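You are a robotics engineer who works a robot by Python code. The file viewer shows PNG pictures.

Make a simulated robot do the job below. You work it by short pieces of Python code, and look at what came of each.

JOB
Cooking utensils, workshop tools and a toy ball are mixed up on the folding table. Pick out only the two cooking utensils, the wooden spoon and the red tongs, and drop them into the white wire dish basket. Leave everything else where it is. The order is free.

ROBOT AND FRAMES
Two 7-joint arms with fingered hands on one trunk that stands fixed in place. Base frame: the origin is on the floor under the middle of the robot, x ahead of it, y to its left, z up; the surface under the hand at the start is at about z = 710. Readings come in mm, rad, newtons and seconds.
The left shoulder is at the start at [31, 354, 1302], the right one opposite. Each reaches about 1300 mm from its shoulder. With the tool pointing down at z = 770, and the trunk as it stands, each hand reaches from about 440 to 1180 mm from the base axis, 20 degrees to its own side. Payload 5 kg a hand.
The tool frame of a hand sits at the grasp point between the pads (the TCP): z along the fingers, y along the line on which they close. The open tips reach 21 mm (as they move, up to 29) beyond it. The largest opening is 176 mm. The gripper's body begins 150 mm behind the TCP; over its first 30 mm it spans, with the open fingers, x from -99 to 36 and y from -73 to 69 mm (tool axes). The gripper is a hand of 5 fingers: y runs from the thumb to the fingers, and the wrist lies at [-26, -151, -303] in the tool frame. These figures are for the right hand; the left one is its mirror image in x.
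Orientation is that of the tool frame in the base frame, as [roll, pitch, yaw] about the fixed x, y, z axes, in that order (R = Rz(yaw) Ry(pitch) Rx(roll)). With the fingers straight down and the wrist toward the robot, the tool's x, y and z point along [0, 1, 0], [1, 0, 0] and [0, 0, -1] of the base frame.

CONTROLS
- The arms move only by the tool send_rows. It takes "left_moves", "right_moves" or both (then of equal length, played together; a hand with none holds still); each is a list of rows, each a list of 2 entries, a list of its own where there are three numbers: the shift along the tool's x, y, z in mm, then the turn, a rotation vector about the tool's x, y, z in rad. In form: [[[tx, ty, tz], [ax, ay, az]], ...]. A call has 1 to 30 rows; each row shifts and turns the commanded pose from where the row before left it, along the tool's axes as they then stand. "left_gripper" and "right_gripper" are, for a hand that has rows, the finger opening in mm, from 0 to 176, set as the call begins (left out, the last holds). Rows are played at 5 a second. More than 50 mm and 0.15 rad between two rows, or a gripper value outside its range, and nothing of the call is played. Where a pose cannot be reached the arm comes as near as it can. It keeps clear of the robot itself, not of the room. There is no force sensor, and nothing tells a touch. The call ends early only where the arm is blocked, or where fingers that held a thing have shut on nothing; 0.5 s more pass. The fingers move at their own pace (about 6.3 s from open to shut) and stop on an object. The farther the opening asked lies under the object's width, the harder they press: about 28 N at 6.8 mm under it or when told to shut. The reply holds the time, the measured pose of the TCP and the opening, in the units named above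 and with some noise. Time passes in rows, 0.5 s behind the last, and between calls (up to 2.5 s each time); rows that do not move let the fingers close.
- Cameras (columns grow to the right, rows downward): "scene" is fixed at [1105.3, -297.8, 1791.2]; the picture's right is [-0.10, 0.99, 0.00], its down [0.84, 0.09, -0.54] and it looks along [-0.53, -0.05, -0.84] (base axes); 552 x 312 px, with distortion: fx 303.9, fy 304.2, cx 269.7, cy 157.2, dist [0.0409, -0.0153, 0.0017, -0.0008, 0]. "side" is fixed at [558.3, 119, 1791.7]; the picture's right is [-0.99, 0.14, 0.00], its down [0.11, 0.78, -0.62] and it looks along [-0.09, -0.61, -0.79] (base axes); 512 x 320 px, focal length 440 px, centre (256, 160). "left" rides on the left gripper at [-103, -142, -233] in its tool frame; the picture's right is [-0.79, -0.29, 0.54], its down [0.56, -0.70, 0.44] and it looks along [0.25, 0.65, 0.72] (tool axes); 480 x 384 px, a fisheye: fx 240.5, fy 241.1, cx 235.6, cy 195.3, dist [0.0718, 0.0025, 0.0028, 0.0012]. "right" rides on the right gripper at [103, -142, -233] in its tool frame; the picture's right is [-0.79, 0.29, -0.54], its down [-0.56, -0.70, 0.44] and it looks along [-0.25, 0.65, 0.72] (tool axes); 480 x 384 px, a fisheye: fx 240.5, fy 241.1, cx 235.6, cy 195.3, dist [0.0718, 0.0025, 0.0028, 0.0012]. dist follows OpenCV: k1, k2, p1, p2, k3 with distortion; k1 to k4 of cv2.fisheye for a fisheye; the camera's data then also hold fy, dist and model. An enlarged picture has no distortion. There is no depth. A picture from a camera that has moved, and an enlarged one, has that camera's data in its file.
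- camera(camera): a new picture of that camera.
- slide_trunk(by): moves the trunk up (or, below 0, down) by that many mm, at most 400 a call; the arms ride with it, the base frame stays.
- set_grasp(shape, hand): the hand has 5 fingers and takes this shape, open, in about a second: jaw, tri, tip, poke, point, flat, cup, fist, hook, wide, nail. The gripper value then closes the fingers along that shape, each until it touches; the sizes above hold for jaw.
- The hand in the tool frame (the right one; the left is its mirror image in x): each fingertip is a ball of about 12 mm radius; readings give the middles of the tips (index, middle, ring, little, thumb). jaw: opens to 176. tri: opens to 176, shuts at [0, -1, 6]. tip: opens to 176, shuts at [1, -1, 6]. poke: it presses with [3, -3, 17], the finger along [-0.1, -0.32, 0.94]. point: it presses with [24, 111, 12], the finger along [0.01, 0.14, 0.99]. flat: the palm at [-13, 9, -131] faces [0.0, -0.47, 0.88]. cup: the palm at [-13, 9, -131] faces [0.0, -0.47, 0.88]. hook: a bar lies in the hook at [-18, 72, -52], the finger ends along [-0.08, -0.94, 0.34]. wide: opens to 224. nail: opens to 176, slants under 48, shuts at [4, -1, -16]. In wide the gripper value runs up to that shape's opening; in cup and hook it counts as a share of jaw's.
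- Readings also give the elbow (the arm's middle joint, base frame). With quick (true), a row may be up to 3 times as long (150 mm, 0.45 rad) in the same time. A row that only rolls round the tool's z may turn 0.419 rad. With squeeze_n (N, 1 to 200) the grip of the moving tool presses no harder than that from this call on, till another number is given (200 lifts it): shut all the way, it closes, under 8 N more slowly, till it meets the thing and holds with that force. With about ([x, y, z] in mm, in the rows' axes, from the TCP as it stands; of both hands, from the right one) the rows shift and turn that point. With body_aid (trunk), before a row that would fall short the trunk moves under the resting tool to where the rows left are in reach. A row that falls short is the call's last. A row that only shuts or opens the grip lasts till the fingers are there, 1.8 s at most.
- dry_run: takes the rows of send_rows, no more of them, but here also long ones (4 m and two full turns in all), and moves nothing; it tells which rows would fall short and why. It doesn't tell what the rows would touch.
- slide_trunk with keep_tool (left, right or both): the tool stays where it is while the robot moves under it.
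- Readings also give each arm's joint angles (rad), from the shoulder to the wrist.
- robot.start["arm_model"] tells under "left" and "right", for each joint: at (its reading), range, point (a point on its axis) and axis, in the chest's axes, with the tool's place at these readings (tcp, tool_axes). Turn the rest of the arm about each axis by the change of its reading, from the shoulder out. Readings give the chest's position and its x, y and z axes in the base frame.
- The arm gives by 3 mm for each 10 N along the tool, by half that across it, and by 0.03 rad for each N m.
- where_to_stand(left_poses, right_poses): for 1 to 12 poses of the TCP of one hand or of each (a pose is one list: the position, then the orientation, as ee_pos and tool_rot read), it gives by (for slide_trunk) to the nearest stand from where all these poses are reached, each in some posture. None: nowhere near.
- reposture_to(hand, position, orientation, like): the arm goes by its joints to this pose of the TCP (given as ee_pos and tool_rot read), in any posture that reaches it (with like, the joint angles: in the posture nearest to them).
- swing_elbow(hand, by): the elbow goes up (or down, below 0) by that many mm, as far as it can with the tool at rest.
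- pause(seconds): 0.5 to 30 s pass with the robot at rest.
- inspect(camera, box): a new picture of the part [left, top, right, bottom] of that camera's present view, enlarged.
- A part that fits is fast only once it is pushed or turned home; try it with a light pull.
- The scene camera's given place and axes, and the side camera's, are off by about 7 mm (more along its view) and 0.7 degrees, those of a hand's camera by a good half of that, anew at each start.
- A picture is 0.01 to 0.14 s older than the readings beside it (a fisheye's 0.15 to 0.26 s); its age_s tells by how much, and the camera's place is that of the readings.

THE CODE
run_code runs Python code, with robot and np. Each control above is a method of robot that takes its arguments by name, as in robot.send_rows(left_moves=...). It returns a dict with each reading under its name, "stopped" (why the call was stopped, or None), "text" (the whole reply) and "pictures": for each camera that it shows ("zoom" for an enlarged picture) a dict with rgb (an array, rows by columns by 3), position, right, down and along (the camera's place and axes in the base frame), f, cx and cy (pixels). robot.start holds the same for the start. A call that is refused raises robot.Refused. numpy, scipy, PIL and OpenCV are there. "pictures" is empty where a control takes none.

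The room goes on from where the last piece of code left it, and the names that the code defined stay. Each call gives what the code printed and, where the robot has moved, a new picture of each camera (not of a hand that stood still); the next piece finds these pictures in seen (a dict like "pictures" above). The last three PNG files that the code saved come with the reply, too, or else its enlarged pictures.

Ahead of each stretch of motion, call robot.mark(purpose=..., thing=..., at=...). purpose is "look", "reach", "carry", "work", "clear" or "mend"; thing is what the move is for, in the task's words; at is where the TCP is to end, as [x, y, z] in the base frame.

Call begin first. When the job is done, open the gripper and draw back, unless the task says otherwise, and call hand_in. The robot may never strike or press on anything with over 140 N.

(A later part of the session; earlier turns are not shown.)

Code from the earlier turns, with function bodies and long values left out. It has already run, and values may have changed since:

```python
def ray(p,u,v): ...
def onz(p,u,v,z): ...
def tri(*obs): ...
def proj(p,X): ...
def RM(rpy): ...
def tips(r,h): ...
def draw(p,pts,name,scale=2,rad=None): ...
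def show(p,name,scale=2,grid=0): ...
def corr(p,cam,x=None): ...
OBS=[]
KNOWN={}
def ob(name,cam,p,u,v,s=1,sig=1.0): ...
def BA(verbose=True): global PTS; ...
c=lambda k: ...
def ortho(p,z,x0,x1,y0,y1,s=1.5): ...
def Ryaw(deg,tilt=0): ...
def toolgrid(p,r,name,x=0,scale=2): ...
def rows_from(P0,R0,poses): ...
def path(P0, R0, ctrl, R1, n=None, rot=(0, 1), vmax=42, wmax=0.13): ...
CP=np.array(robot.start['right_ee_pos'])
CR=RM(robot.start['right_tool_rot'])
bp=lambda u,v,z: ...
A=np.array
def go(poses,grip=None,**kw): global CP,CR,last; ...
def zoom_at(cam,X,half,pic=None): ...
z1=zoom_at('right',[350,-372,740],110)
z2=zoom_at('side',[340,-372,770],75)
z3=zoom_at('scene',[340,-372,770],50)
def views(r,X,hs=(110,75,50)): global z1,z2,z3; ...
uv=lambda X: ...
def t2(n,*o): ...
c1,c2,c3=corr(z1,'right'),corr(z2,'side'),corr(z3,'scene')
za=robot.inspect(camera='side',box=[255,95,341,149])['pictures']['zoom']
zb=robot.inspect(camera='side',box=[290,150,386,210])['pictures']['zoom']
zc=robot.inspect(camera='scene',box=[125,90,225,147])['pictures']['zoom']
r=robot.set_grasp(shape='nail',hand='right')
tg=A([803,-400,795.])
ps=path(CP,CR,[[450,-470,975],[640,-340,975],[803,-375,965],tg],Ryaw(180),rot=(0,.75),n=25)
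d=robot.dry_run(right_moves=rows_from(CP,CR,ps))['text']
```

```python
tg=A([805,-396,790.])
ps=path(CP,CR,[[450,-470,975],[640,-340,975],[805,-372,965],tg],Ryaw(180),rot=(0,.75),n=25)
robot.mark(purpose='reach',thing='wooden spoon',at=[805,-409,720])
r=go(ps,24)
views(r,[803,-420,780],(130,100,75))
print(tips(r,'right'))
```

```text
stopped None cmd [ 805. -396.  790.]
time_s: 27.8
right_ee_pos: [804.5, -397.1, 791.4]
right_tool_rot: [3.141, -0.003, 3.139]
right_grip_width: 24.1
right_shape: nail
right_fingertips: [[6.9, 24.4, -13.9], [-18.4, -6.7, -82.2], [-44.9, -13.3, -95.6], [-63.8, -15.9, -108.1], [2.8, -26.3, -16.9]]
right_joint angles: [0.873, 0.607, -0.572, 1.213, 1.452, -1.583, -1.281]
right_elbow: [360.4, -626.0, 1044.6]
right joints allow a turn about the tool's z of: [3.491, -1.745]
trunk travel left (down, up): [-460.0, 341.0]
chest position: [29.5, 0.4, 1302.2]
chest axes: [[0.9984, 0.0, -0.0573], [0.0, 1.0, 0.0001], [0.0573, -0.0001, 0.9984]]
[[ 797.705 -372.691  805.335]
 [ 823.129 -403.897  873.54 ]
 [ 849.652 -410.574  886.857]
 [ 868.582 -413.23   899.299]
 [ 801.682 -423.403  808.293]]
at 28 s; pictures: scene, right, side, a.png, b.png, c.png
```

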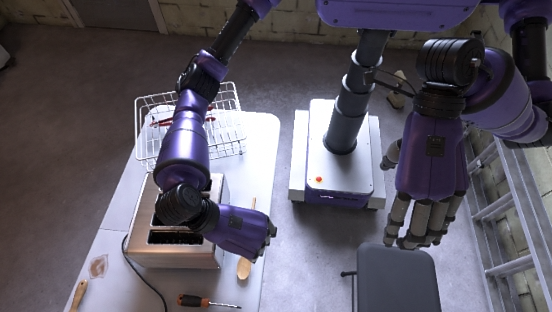

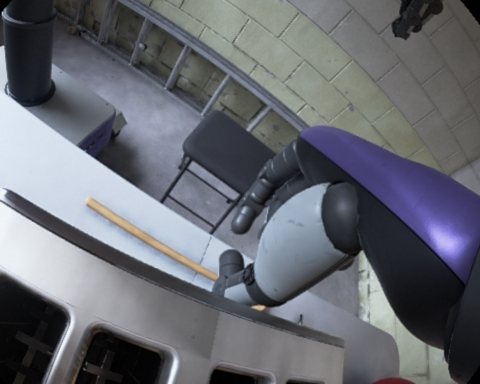

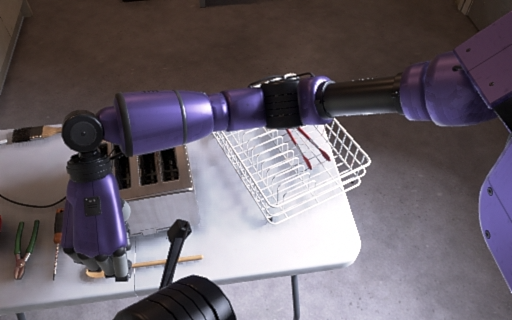

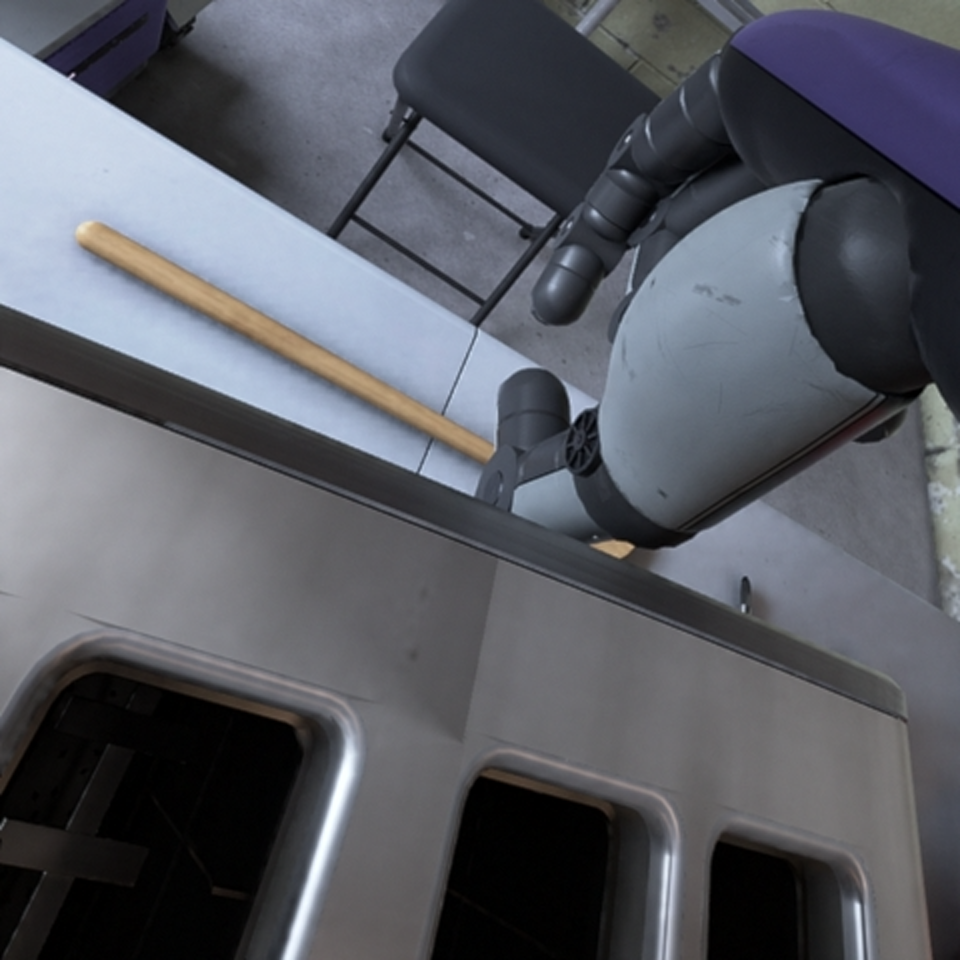

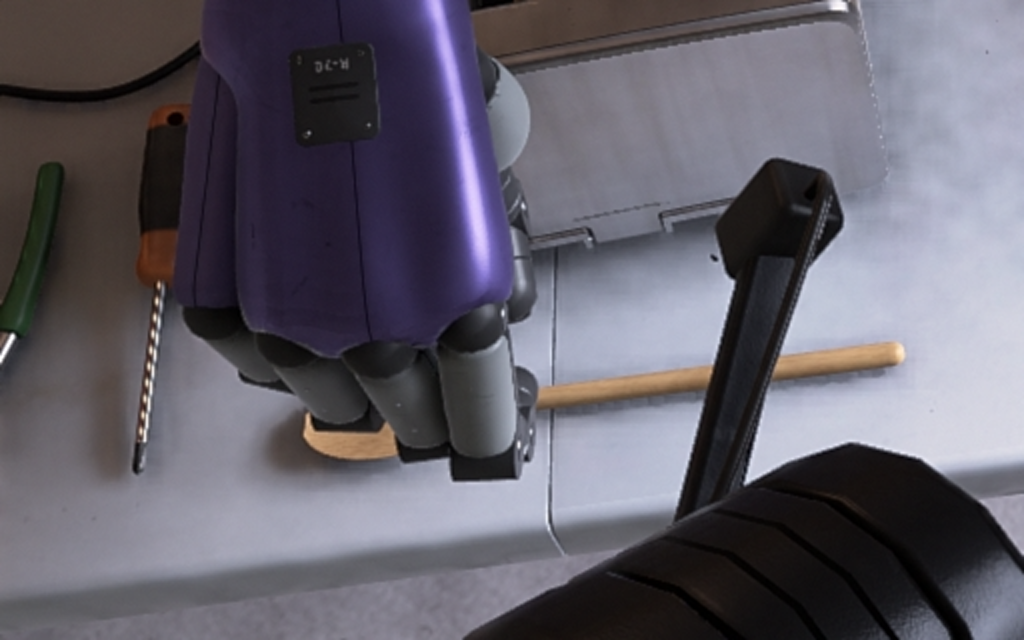

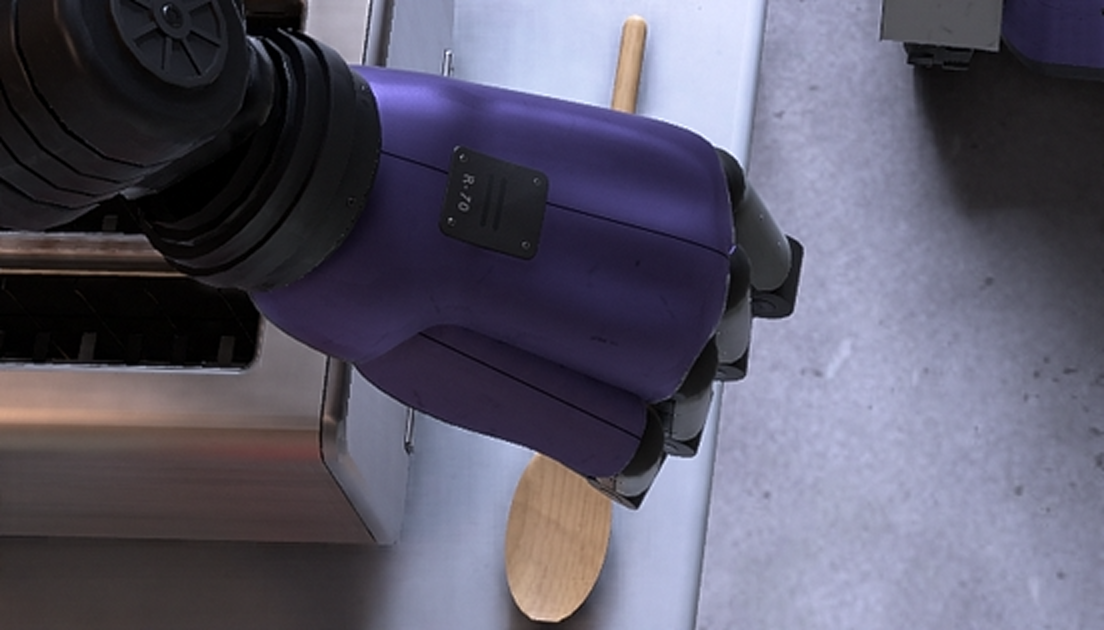

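```python
zl=zoom_at('left',[803,-440,830],70);zs=zoom_at('side',[803,-440,830],45)
ob('sp_end','right',z1,89,235,2,1.0);ob('sd','right',z1,745,577,2,1.5);ob('seam','right',z1,475,334,2,3)
ob('hx','right',z1,439,427,2,30)
OBS.pop()
KNOWN['rix2']=tips(r,'right')[0];KNOWN['rth2']=tips(r,'right')[4]
ob('rix2','right',z1,558,297,2,1.5);ob('rth2','right',z1,533,402,2,2)
BA()
toolgrid(corr(z1,'right'),r,'a.png',x=15)
toolgrid(corr(zl,'left'),r,'b.png',x=15)
draw(corr(zs,'side'),tips(r,'right'),'c.png',rad=12)
```

```text
scene [ 6.  -0.2  3.6] [-0.34 -0.56 -0.31]
side [ 0.3 -0.2  8.2] [-0.04 -0.02 -0.28]
right [ 2.3 -1.6  3.1] [0.5  0.03 0.53]
left [-2.8 -1.4 -5.6] [0.12 0.17 0.07]
fBL [ 166.7 -593.1  715.2] [2.5 1.8 4.4] [1.4, 0.8, 1.8]
fBR [ 287.5 -920.6  716.5] [2.5 3.4 5.2] [0.5, 1.3, 0.9]
fFL [ 432.5 -495.7  719.9] [1.7 1.8 4. ] [0.5, 0.9, 3.0]
redA [ 305.4 -398.8  735.5] [0.9 0.9 1.8] [0.3, 0.5, 0.7]
redA_bot [ 304.4 -399.4  720.1] [0.9 1.  2.2] [1.7, 1.7]
redB [ 305.  -350.4  735.7] [0.9 1.  1.8] [1.2, 0.8, 1.0]
redB_bot [ 304.1 -350.6  718.4] [0.9 1.1 2. ] [0.8, 0.8]
ring [ 478.7 -376.1  726.8] [1.1 1.3 2.8] [0.2, 0.8, 0.7]
rivet [ 465.1 -375.8  742.1] [0.9 0.9 2. ] [0.5, 0.4, 0.2]
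sd [1001.1 -398.9  716. ] [1.3 1.  1.9] [0.3, 0.4, 0.7, 0.8, 1.5]
seam [ 799.7 -349.9  709.7] [1.7 1.6 3.4] [1.8, 1.1, 1.3, 2.2, 1.4]
slot1 [ 869.  -521.8  893.3] [1.6 1.5 2.6] [0.9, 0.7, 0.5]
slot1b [ 883.8 -684.4  893.8] [2.  1.8 3. ] [0.4, 0.4]
slot4 [ 654.7 -539.5  895.7] [1.4 1.5 2.7] [1.4, 1.7, 0.4]
slot4b [ 669.7 -703.7  895.1] [1.7 1.9 3.4] [0.6, 0.6]
sp_end [ 624.7 -410.3  718.1] [0.7 0.8 1.5] [0.7, 1.4, 1.3, 1.7, 0.2]
sp_neck [ 834.1 -410.   717.7] [1.1 1.  1.9] [0.2, 0.1, 0.2, 0.3]
sp_tip [ 919.5 -409.9  722.2] [1.2 1.  2. ] [0.5, 0.3, 0.2, 0.2]
tipA [ 205.2 -409.1  729.4] [1.  1.  2.2] [0.8, 0.6, 0.4]
tipB [ 205.  -341.9  729.7] [1.  1.1 2. ] [0.3, 1.0, 0.8]
rth [1.1, 1.9, 1.6]
rix [0.5, 2.2, 0.8]
lth [3.4, 2.8]
lix [0.5, 0.2]
rmid [0.8]
lmid [0.9]
rix2 [2.2]
rth2 [3.7]
at 28 s; pictures: a.png, b.png, c.png
```

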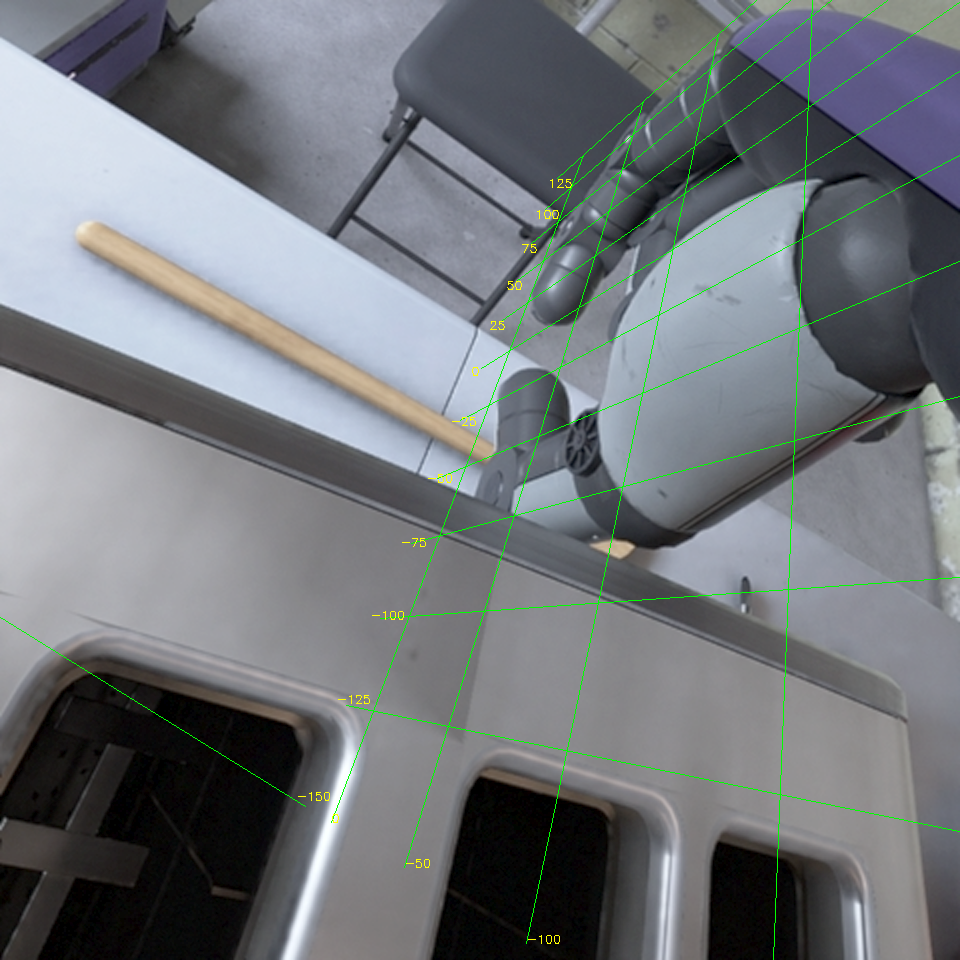

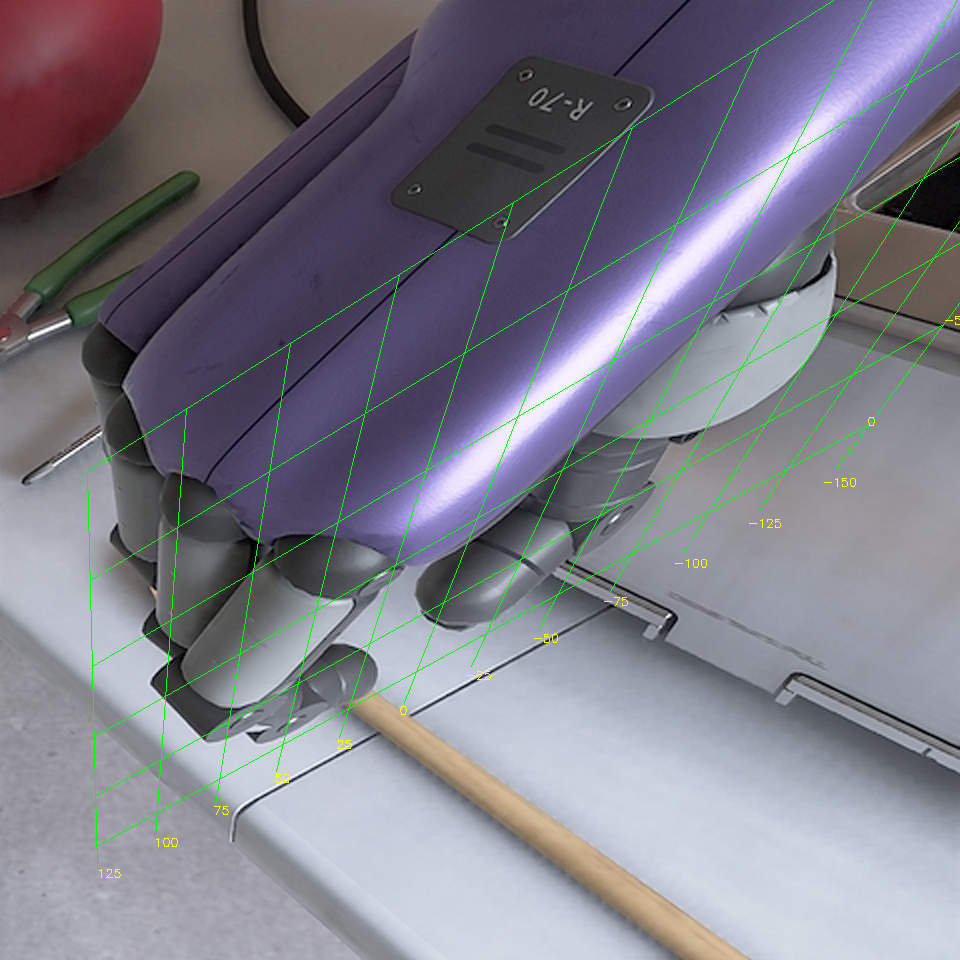

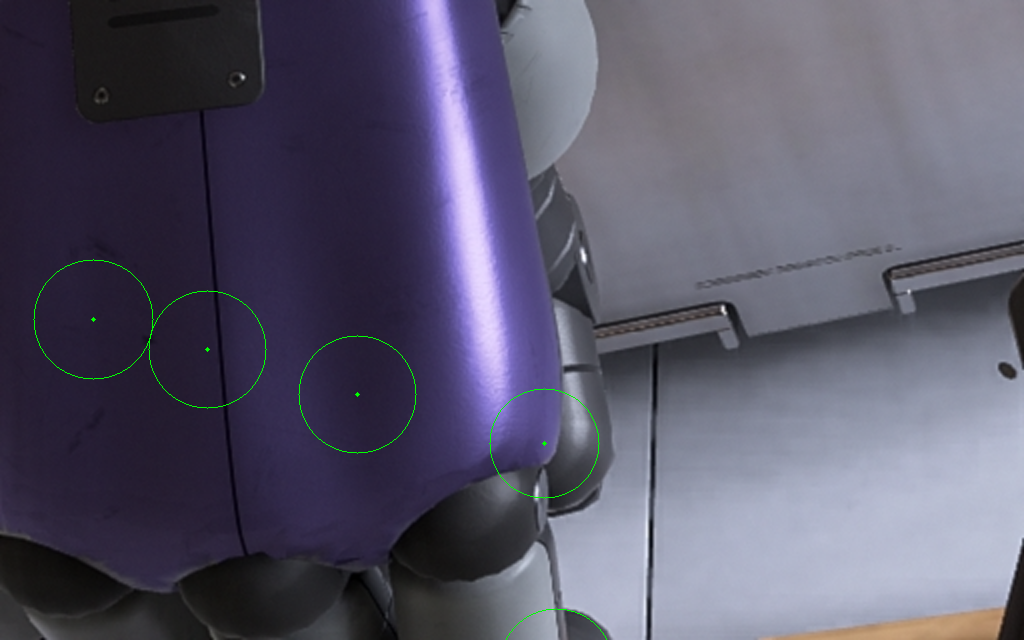

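```python
c1,cl,cs=corr(z1,'right'),corr(zl,'left'),corr(zs,'side')
P=A(r['right_ee_pos']);R=RM(r['right_tool_rot'])
for n,o in [('IP',[(c1,495,488),(cl,620,520),(cs,586,258)]),('nail',[(cl,462,629),(cs,596,503)]),('tray',[(cl,672,618),(cs,728,310)]),('tray2',[(cl,790,680),(cs,893,275)]),('seam',[(cl,243,808),(c1,475,334)])]:
    X=t2(n,*o);print('   tool',(R.T@(X-P)).round(1))
for z in (728,735):print('tray via scene',onz(c('scene_s'),241,143,z),onz(c('scene_s'),235,212,z))
print('handle line',[onz(c1,u/2,v/2,717).round(1) for u,v in [(89,235),(270,334),(439,427),(490,455)]])
print('handle line left',[onz(cl,u/2,v/2,717).round(1) for u,v in [(400,730),(550,838),(715,957)]])
print('handle line scene',[onz(corr(z3,'scene'),u/2,v/2,717).round(1) for u,v in [(635,25),(624,110),(546,620)]])
# seam height from its line in right, left, scene
for z in (707,710,713):print(z,onz(c1,420/2,470/2,z).round(1),onz(c1,460/2,370/2,z).round(1),onz(cl,300/2,776/2,z).round(1),onz(c('scene_s'),270,173.5,z).round(1),onz(cs,652/2,500/2,z).round(1))
```

```text
IP [ 790.8 -460.4  821.8] [1.0, 1.0, 0.6] uvz [ -88.3 -492.6  821.8]
   tool [ 13.6 -63.3 -30.4]
nail [ 793.1 -415.1  796.5] [1.0, 1.0] uvz [-130.2 -510.   796.5]
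   tool [ 11.4 -18.   -5.1]
tray [ 776.8 -488.3  743.3] [0.1, 0.1] uvz [ -66.7 -470.1  743.3]
   tool [ 27.3 -91.3  48.1]
tray2 [ 737.4 -486.1  751.9] [1.1, 1.1] uvz [ -82.  -433.7  751.9]
   tool [ 66.8 -89.2  39.6]
seam [ 800.1 -348.3  706.3] [0.7, 0.7] uvz [-190.7 -539.1  706.3]
   tool [ 4.3 48.7 85.1]
tray via scene [ 772.741 -490.633  728.   ] [ 852.214 -482.442  728.   ]
tray via scene [ 774.919 -489.322  735.   ] [ 853.867 -481.185  735.   ]
handle line [array([ 624.5, -410. ,  717. ]), array([ 707.8, -409.3,  717. ]), array([ 797.9, -408.7,  717. ]), array([ 827.8, -408.5,  717. ])]
handle line left [array([ 795. , -409.6,  717. ]), array([ 733.4, -410.2,  717. ]), array([ 676.4, -410.8,  717. ])]
handle line scene [array([ 624.5, -410.3,  717. ]), array([ 671.8, -409.4,  717. ]), array([ 918.2, -409.8,  717. ])]
707 [ 800.5 -427.3  707. ] [ 799.6 -372.1  707. ] [ 800.8 -373.8  707. ] [ 798.7 -453.6  707. ] [ 801.  -460.5  707. ]
710 [ 799.6 -428.3  710. ] [ 798.7 -373.7  710. ] [ 799.9 -372.6  710. ] [ 799.6 -453.2  710. ] [ 800.4 -458.9  710. ]
713 [ 798.7 -429.3  713. ] [ 797.7 -375.2  713. ] [ 799.1 -371.5  713. ] [ 800.4 -452.7  713. ] [ 799.7 -457.3  713. ]
at 28 s; pictures: none, as the robot has not moved
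```

```python
tg=A([806,-406.5,711.5])
robot.mark(purpose='reach',thing='wooden spoon',at=[806,-407,707])
ps=path(CP,CR,[[806,-404,760],[806,-406.5,740],tg],Ryaw(180,6),rot=(0,.7),n=7)
r=go(ps)
z1=zoom_at('right',[803,-420,740],90);zl=zoom_at('left',[803,-430,735],45);zs=zoom_at('side',[803,-430,735],45)
show(z1,'a.png');show(zl,'b.png');show(zs,'c.png')
print(tips(r,'right'))
```

```text
stopped None cmd [ 806.  -406.5  711.5]
time_s: 29.8
right_ee_pos: [804.6, -408.2, 714.1]
right_tool_rot: [-3.036, 0.0, -3.141]
right_grip_width: 23.5
right_shape: nail
right_fingertips: [[4.0, 24.7, -13.5], [-15.9, -7.3, -82.5], [-44.9, -13.3, -95.6], [-63.8, -15.9, -108.1], [2.8, -26.3, -16.9]]
right_joint angles: [0.848, 0.576, -0.634, 1.154, 1.346, -1.517, -1.328]
right_elbow: [361.2, -609.4, 1024.2]
right joints allow a turn about the tool's z of: [4.538, -1.047]
trunk travel left (down, up): [-460.0, 341.0]
chest position: [29.3, 0.5, 1302.1]
chest axes: [[0.9984, 0.0, -0.0572], [0.0, 1.0, 0.0], [0.0572, 0.0, 0.9984]]
[[ 800.585 -382.217  724.922]
 [ 820.499 -406.755  796.91 ]
 [ 849.502 -411.323  810.569]
 [ 868.403 -412.58   823.274]
 [ 801.814 -432.574  733.678]]
at 30 s; pictures: scene, right, side, a.png, b.png, c.png
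```

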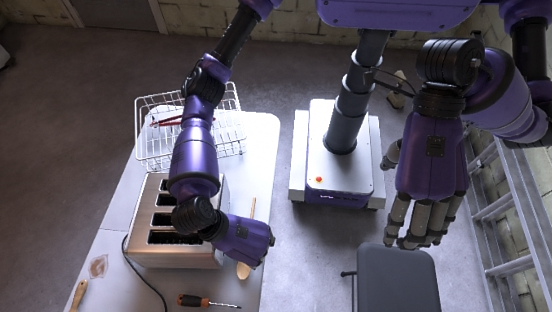

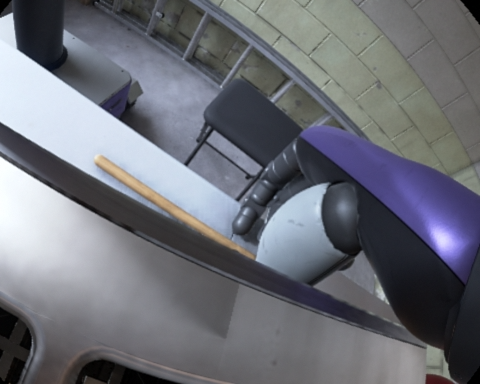

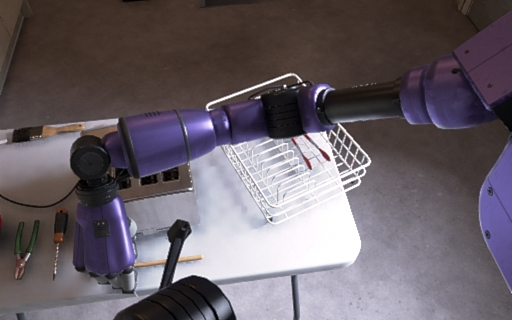

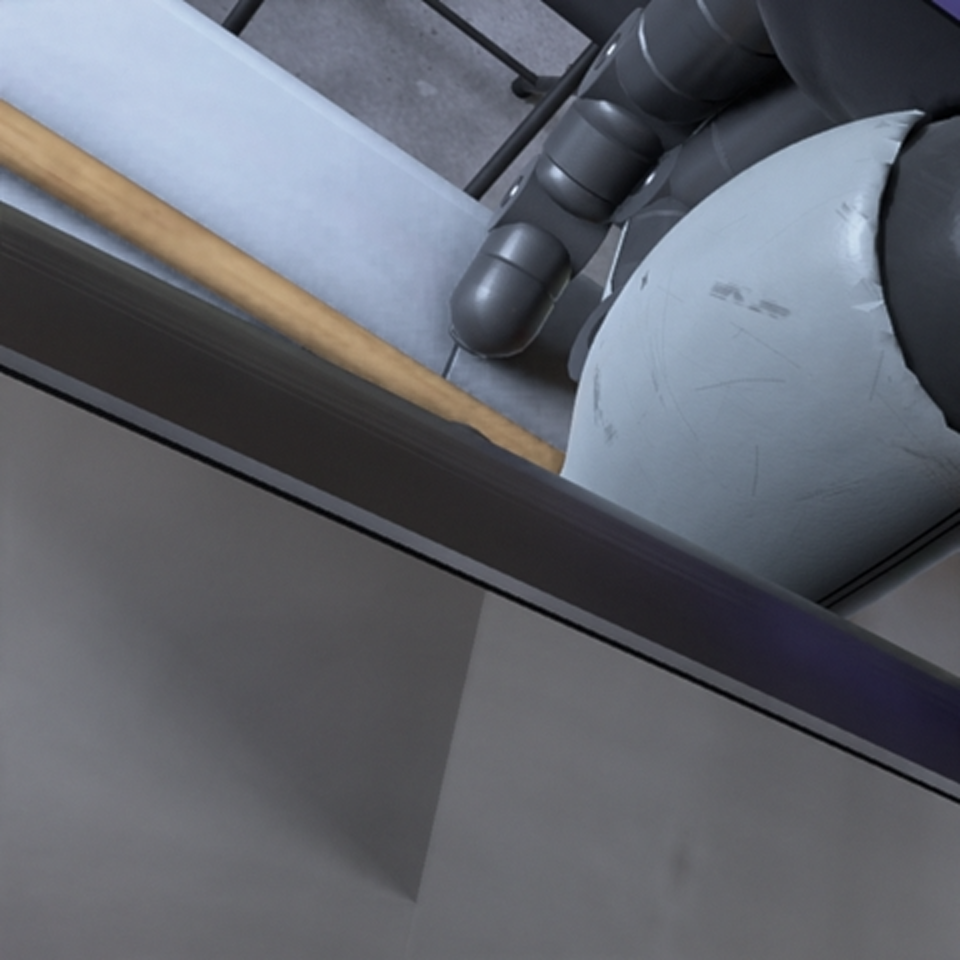

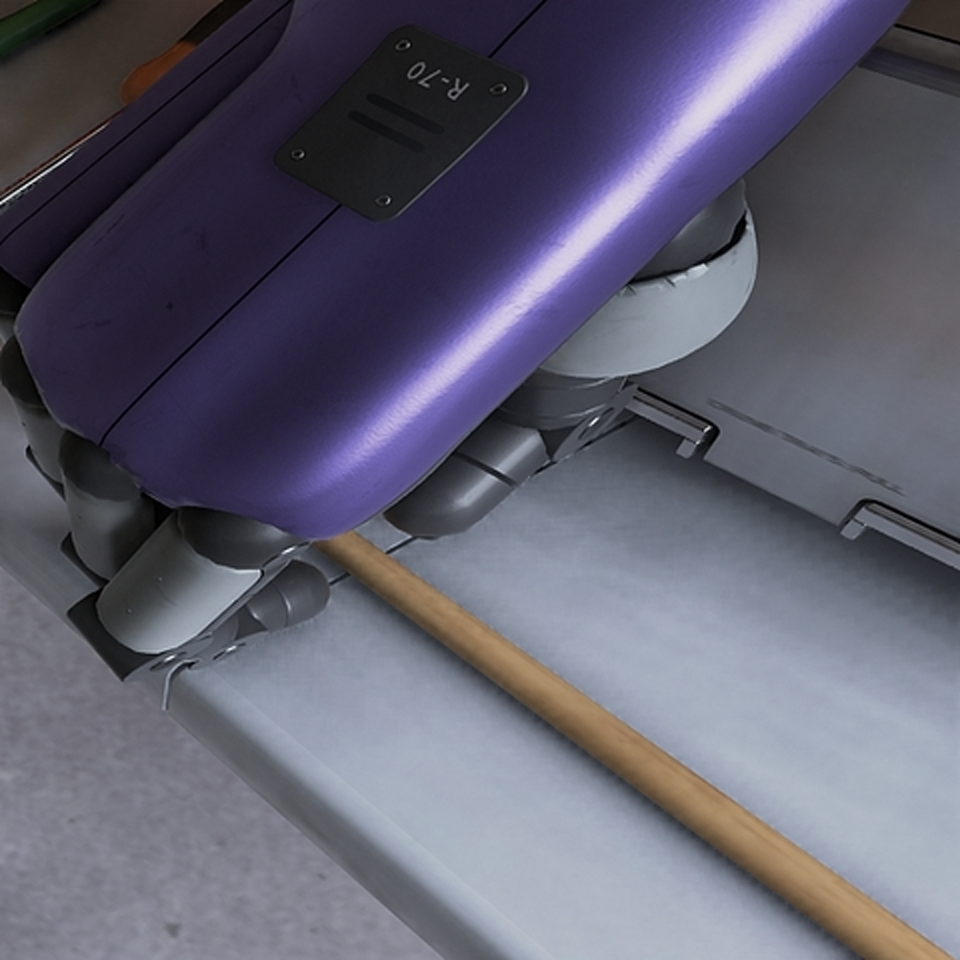

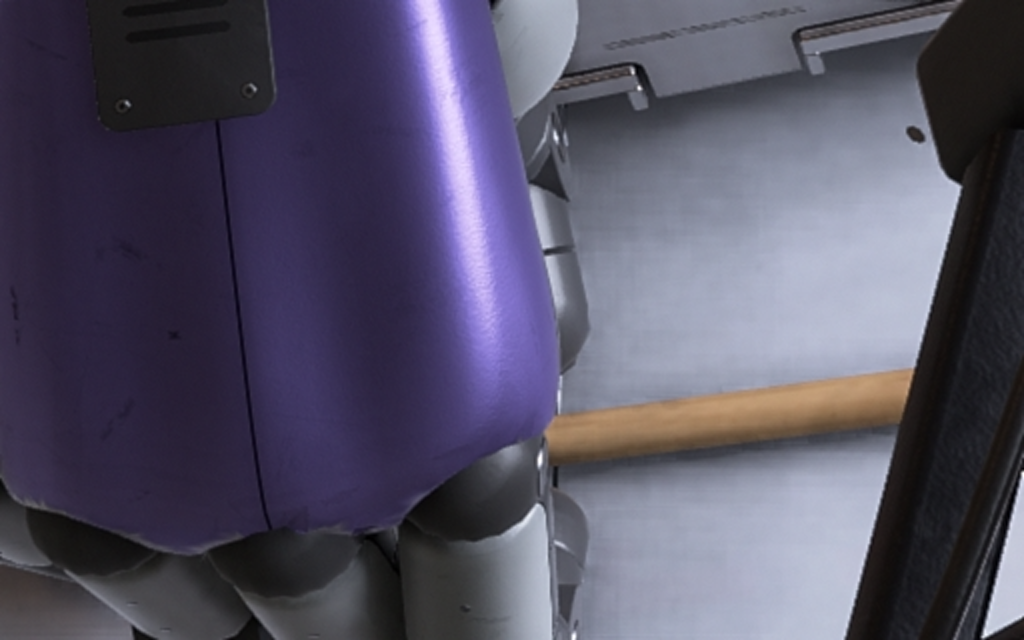

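```python
tg=A([806,-406.5,707.])
r=go(path(CP,CR,[tg],Ryaw(180,3.5),n=2))
print(tips(r,'right')[[0,4]])
r=go([(CP,CR)],0,squeeze_n=6)
z1=zoom_at('right',[803,-420,740],130);zl=zoom_at('left',[803,-430,735],55);zs=zoom_at('scene',[803,-430,735],75)
show(z1,'a.png');show(zl,'b.png');show(zs,'c.png')
print(tips(r,'right')[[0,4]])
```

```text
stopped None cmd [ 806.  -406.5  707. ]
time_s: 30.6
right_ee_pos: [805.5, -407.3, 709.5]
right_tool_rot: [-3.085, -0.001, -3.138]
right_grip_width: 24.2
right_shape: nail
right_fingertips: [[4.9, 23.7, -14.8], [-15.9, -7.3, -82.5], [-44.9, -13.3, -95.6], [-63.8, -15.9, -108.1], [2.8, -26.3, -16.9]]
right_joint angles: [0.838, 0.574, -0.611, 1.122, 1.382, -1.513, -1.368]
right_elbow: [358.1, -608.5, 1022.7]
right joints allow a turn about the tool's z of: [4.538, -1.047]
trunk travel left (down, up): [-460.0, 341.0]
chest position: [29.4, 0.5, 1302.1]
chest axes: [[0.9984, 0.0, -0.0572], [0.0, 1.0, 0.0], [0.0572, 0.0, 0.9984]]
[[ 800.525 -382.819  722.941]
 [ 802.809 -432.612  727.863]]
stopped None cmd [ 806.  -406.5  707. ]
time_s: 32.3
right_ee_pos: [805.2, -408.1, 709.9]
right_tool_rot: [-3.079, 0.0, 3.14]
right_grip_width: 4.7
right_shape: nail
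right_fingertips: [[6.1, 13.4, -15.4], [-15.2, -6.8, -93.5], [-43.3, -13.0, -104.8], [-63.3, -11.4, -116.0], [3.5, -16.6, -17.1]]
right_joint angles: [0.838, 0.574, -0.613, 1.126, 1.377, -1.511, -1.367]
right_elbow: [358.4, -608.4, 1019.7]
right joints allow a turn about the tool's z of: [4.538, -1.047]
trunk travel left (down, up): [-460.0, 341.0]
chest position: [29.4, 0.4, 1302.1]
chest axes: [[0.9984, 0.0, -0.0573], [0.0, 1.0, 0.0001], [0.0573, -0.0001, 0.9984]]
[[ 799.123 -393.753  724.432]
 [ 801.675 -423.592  728.005]]
at 32 s; pictures: scene, right, side, a.png, b.png, c.png
```

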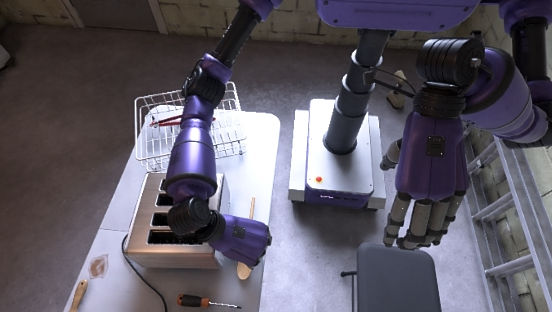

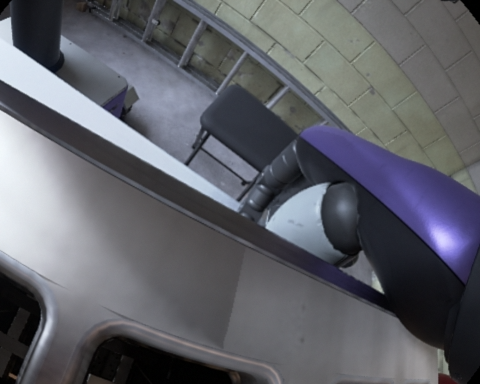

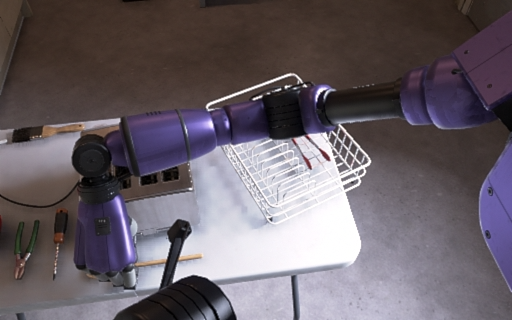

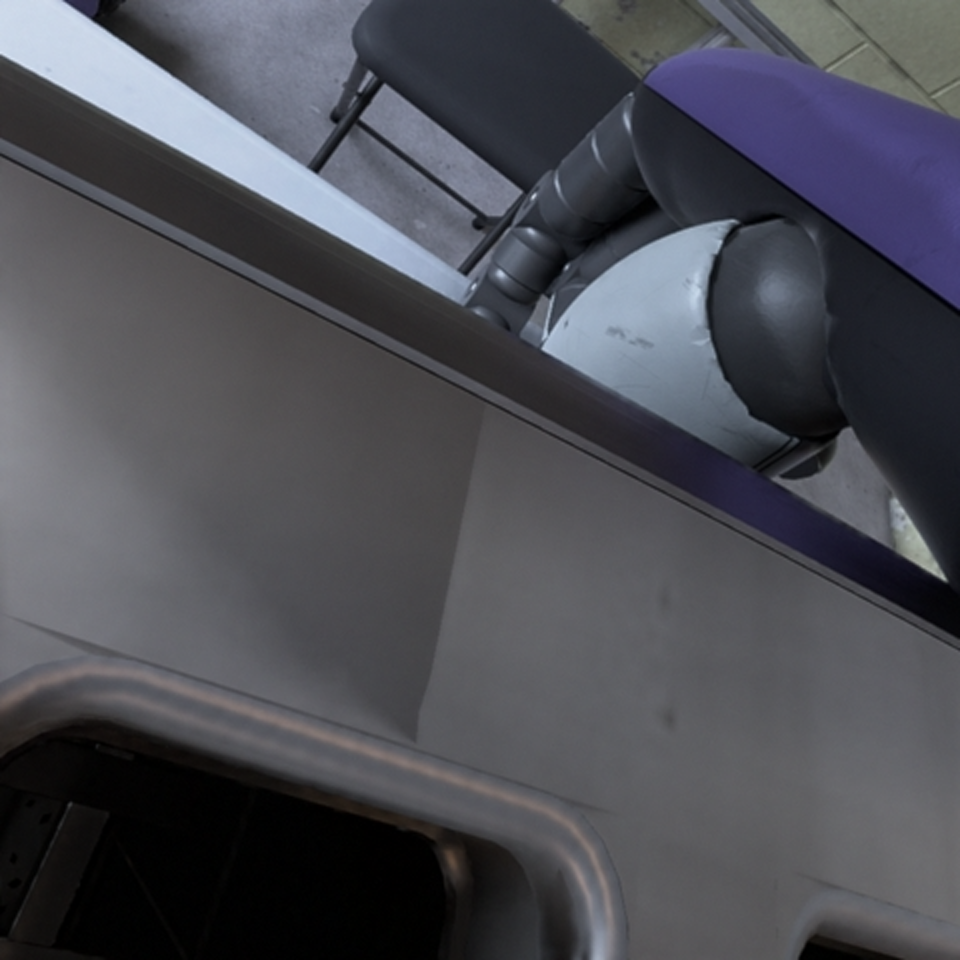

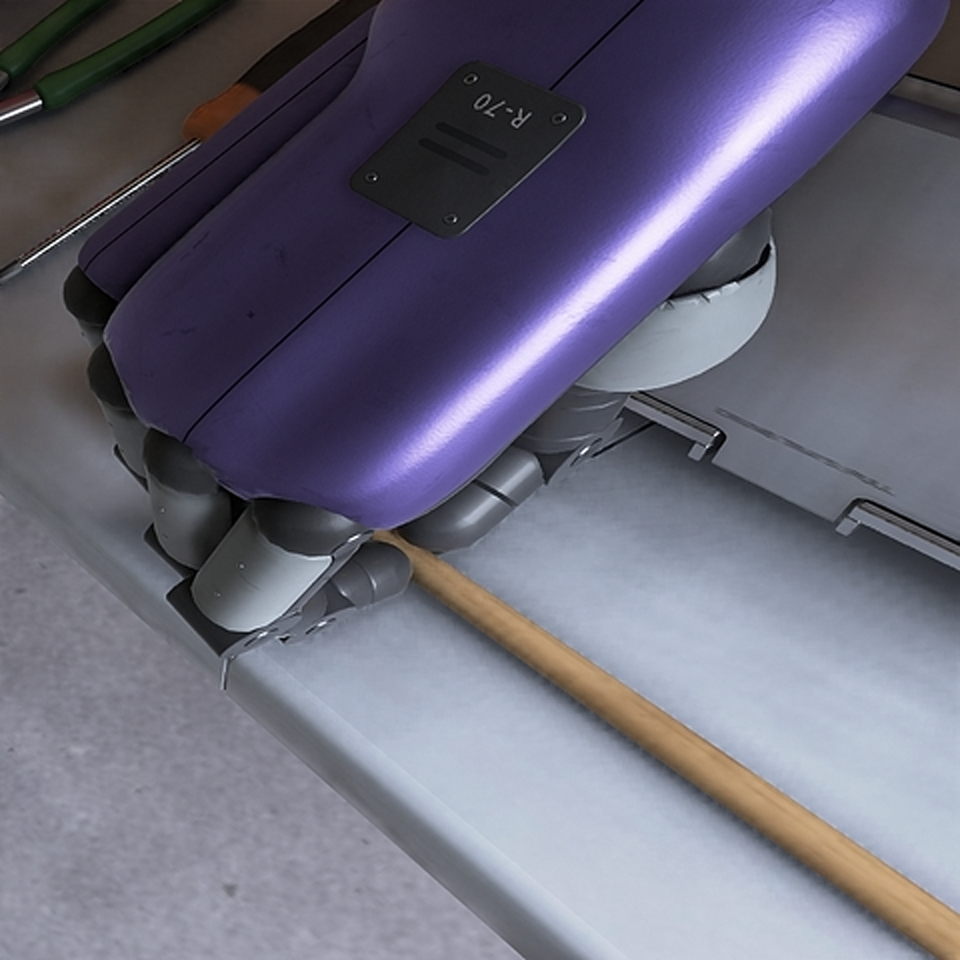

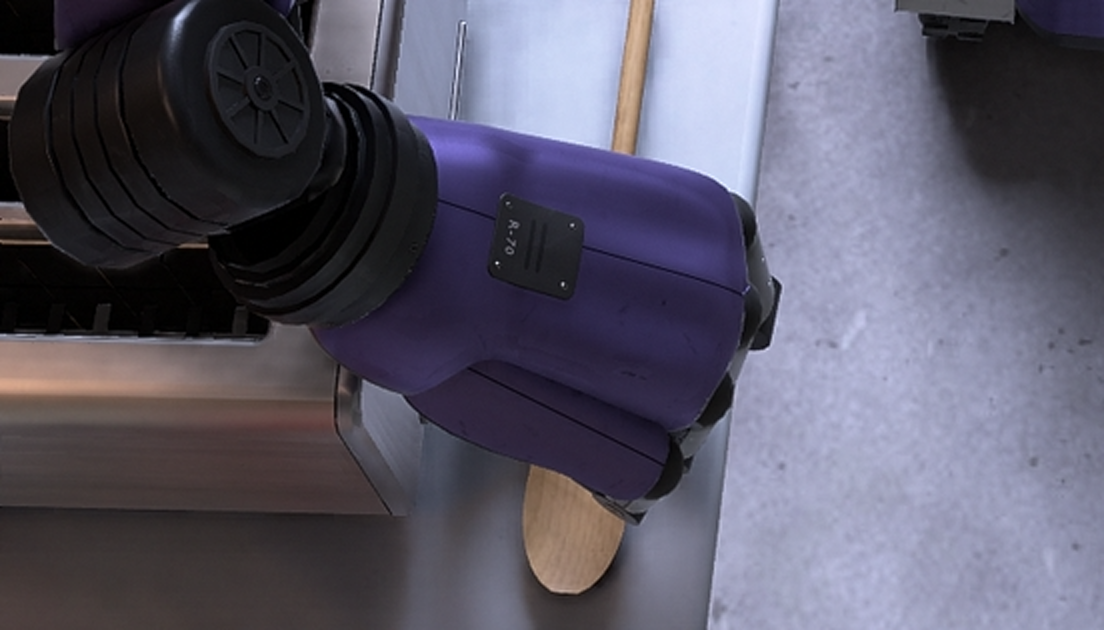

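```python
robot.mark(purpose='carry',thing='wooden spoon',at=bp(60,40,800).tolist())
r=go([(CP+[0,0,d],CR) for d in (6,14,22,30)])
z1=zoom_at('right',[803,-420,750],130);zl=zoom_at('left',[790,-420,745],75);zs=zoom_at('side',[790,-420,745],75)
show(z1,'a.png');show(zl,'b.png');show(zs,'c.png')
print(tips(r,'right')[[0,4]])
```

```text
stopped None cmd [ 806.  -406.5  737. ]
time_s: 33.6
right_ee_pos: [805.1, -409.1, 736.4]
right_tool_rot: [-3.079, 0.002, 3.14]
right_grip_width: 1.4
right_shape: nail
right_fingertips: [[5.1, 11.5, -14.6], [-14.7, -4.0, -102.1], [-43.6, -8.0, -114.0], [-64.8, -8.9, -123.1], [3.5, -16.0, -16.8]]
right_joint angles: [0.859, 0.597, -0.621, 1.166, 1.4, -1.532, -1.33]
right_elbow: [361.8, -617.3, 1032.0]
right joints allow a turn about the tool's z of: [4.712, -1.571]
trunk travel left (down, up): [-460.0, 341.0]
chest position: [29.6, 0.5, 1301.9]
chest axes: [[0.9983, 0.0, -0.0575], [0.0, 1.0, 0.0], [0.0575, 0.0, 0.9983]]
[[ 799.992 -396.701  750.242]
 [ 801.541 -424.012  754.161]]
at 34 s; pictures: scene, right, side, a.png, b.png, c.png
```

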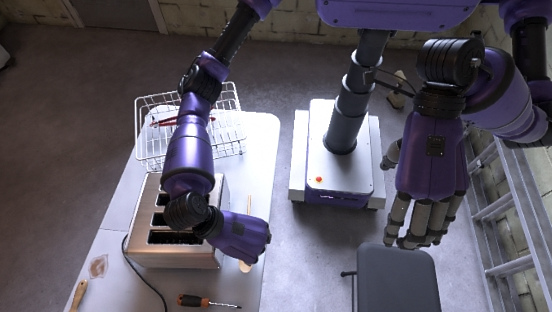

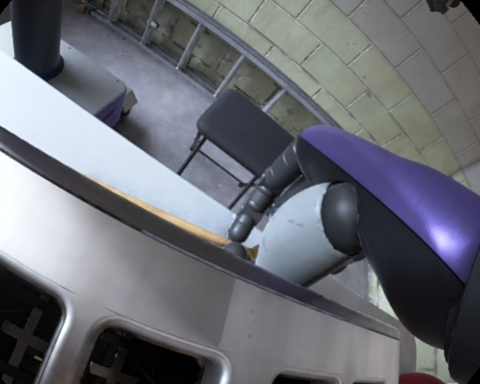

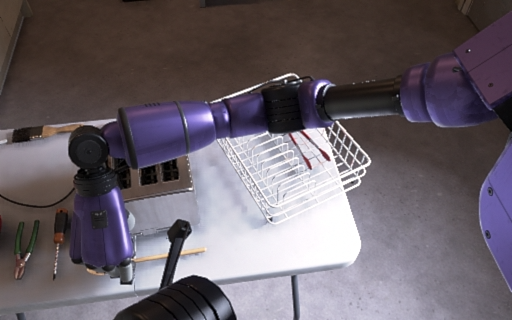

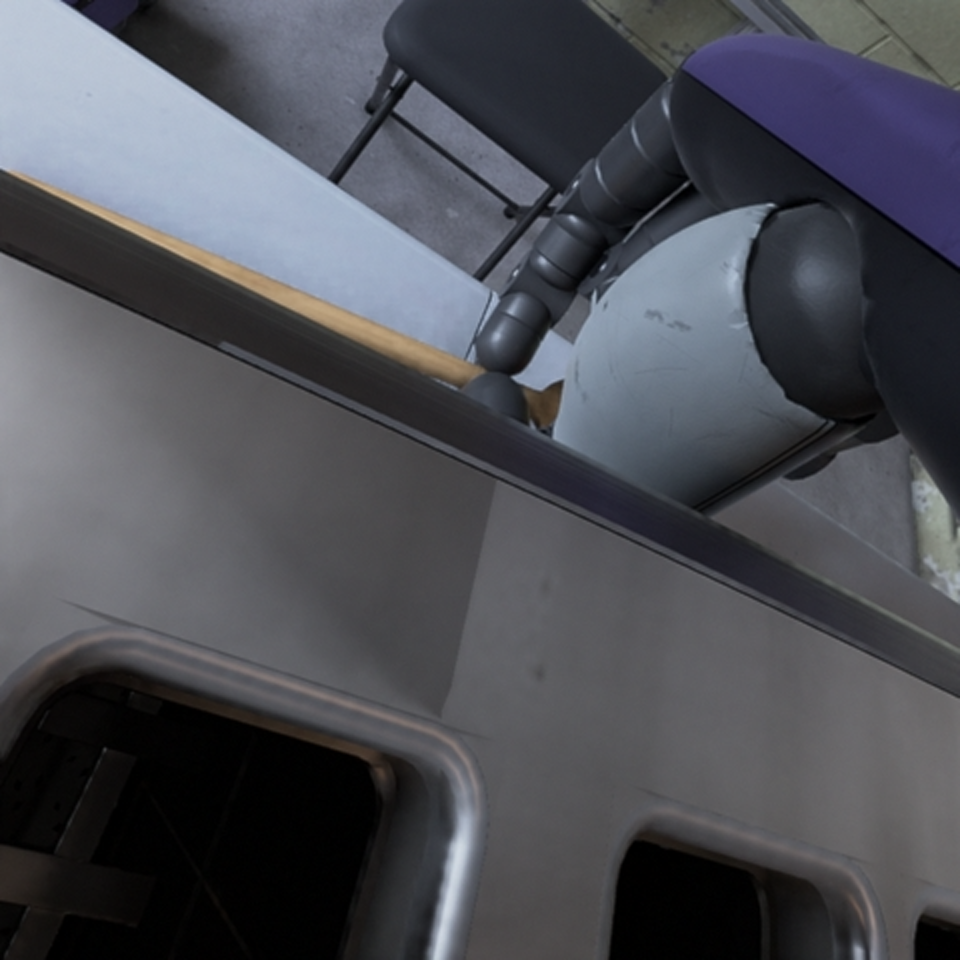

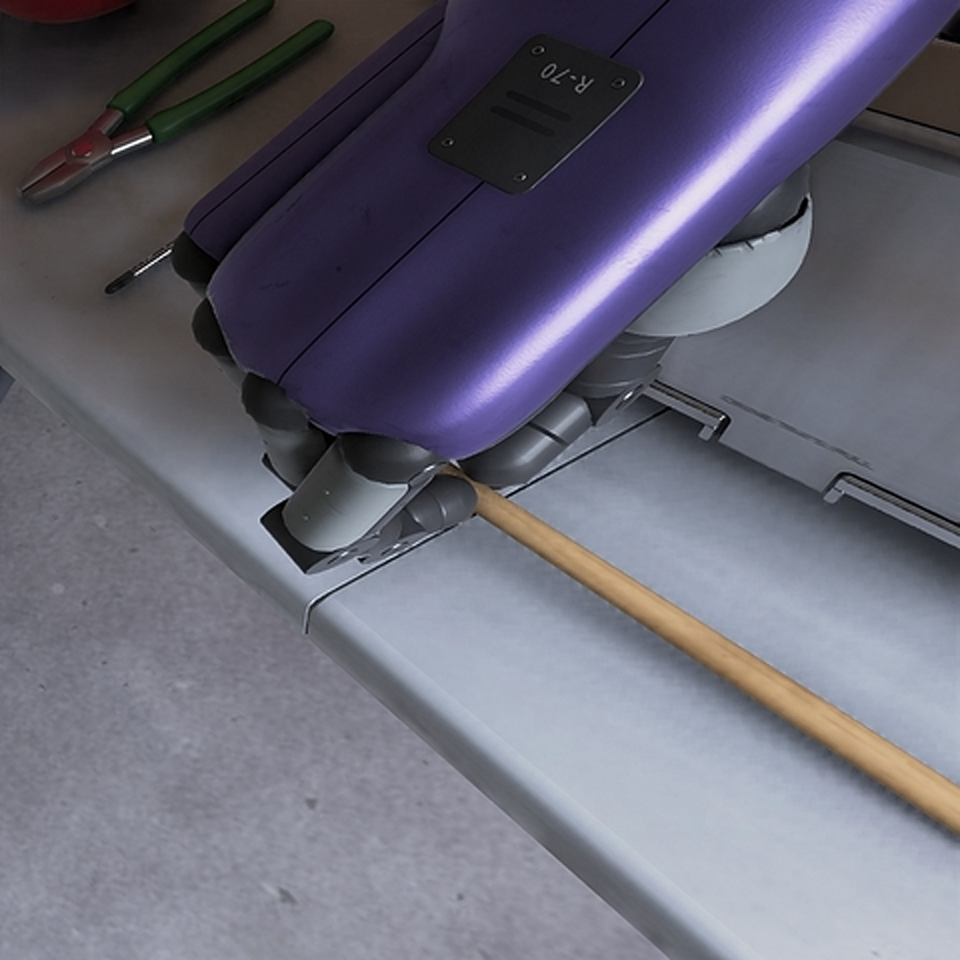

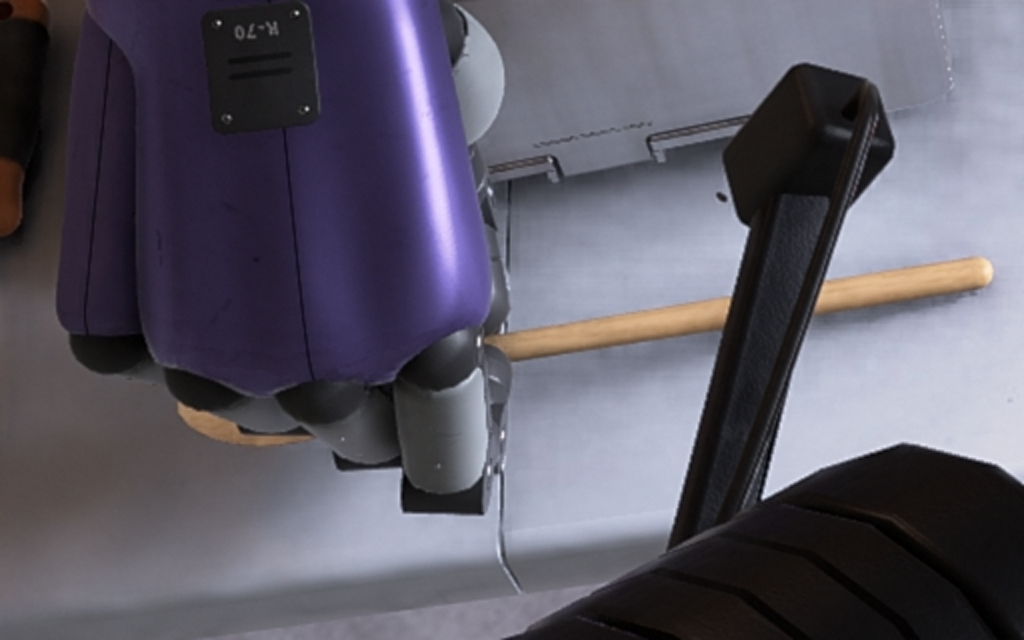

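```python
z3=zoom_at('scene',[780,-420,745],85);show(z3,'a.png')
z4=zoom_at('side',[615,-425,725],43);show(z4,'b.png')
z5=zoom_at('left',[800,-410,745],28);show(z5,'c.png')
```

```text
at 34 s; pictures: a.png, b.png, c.png
```

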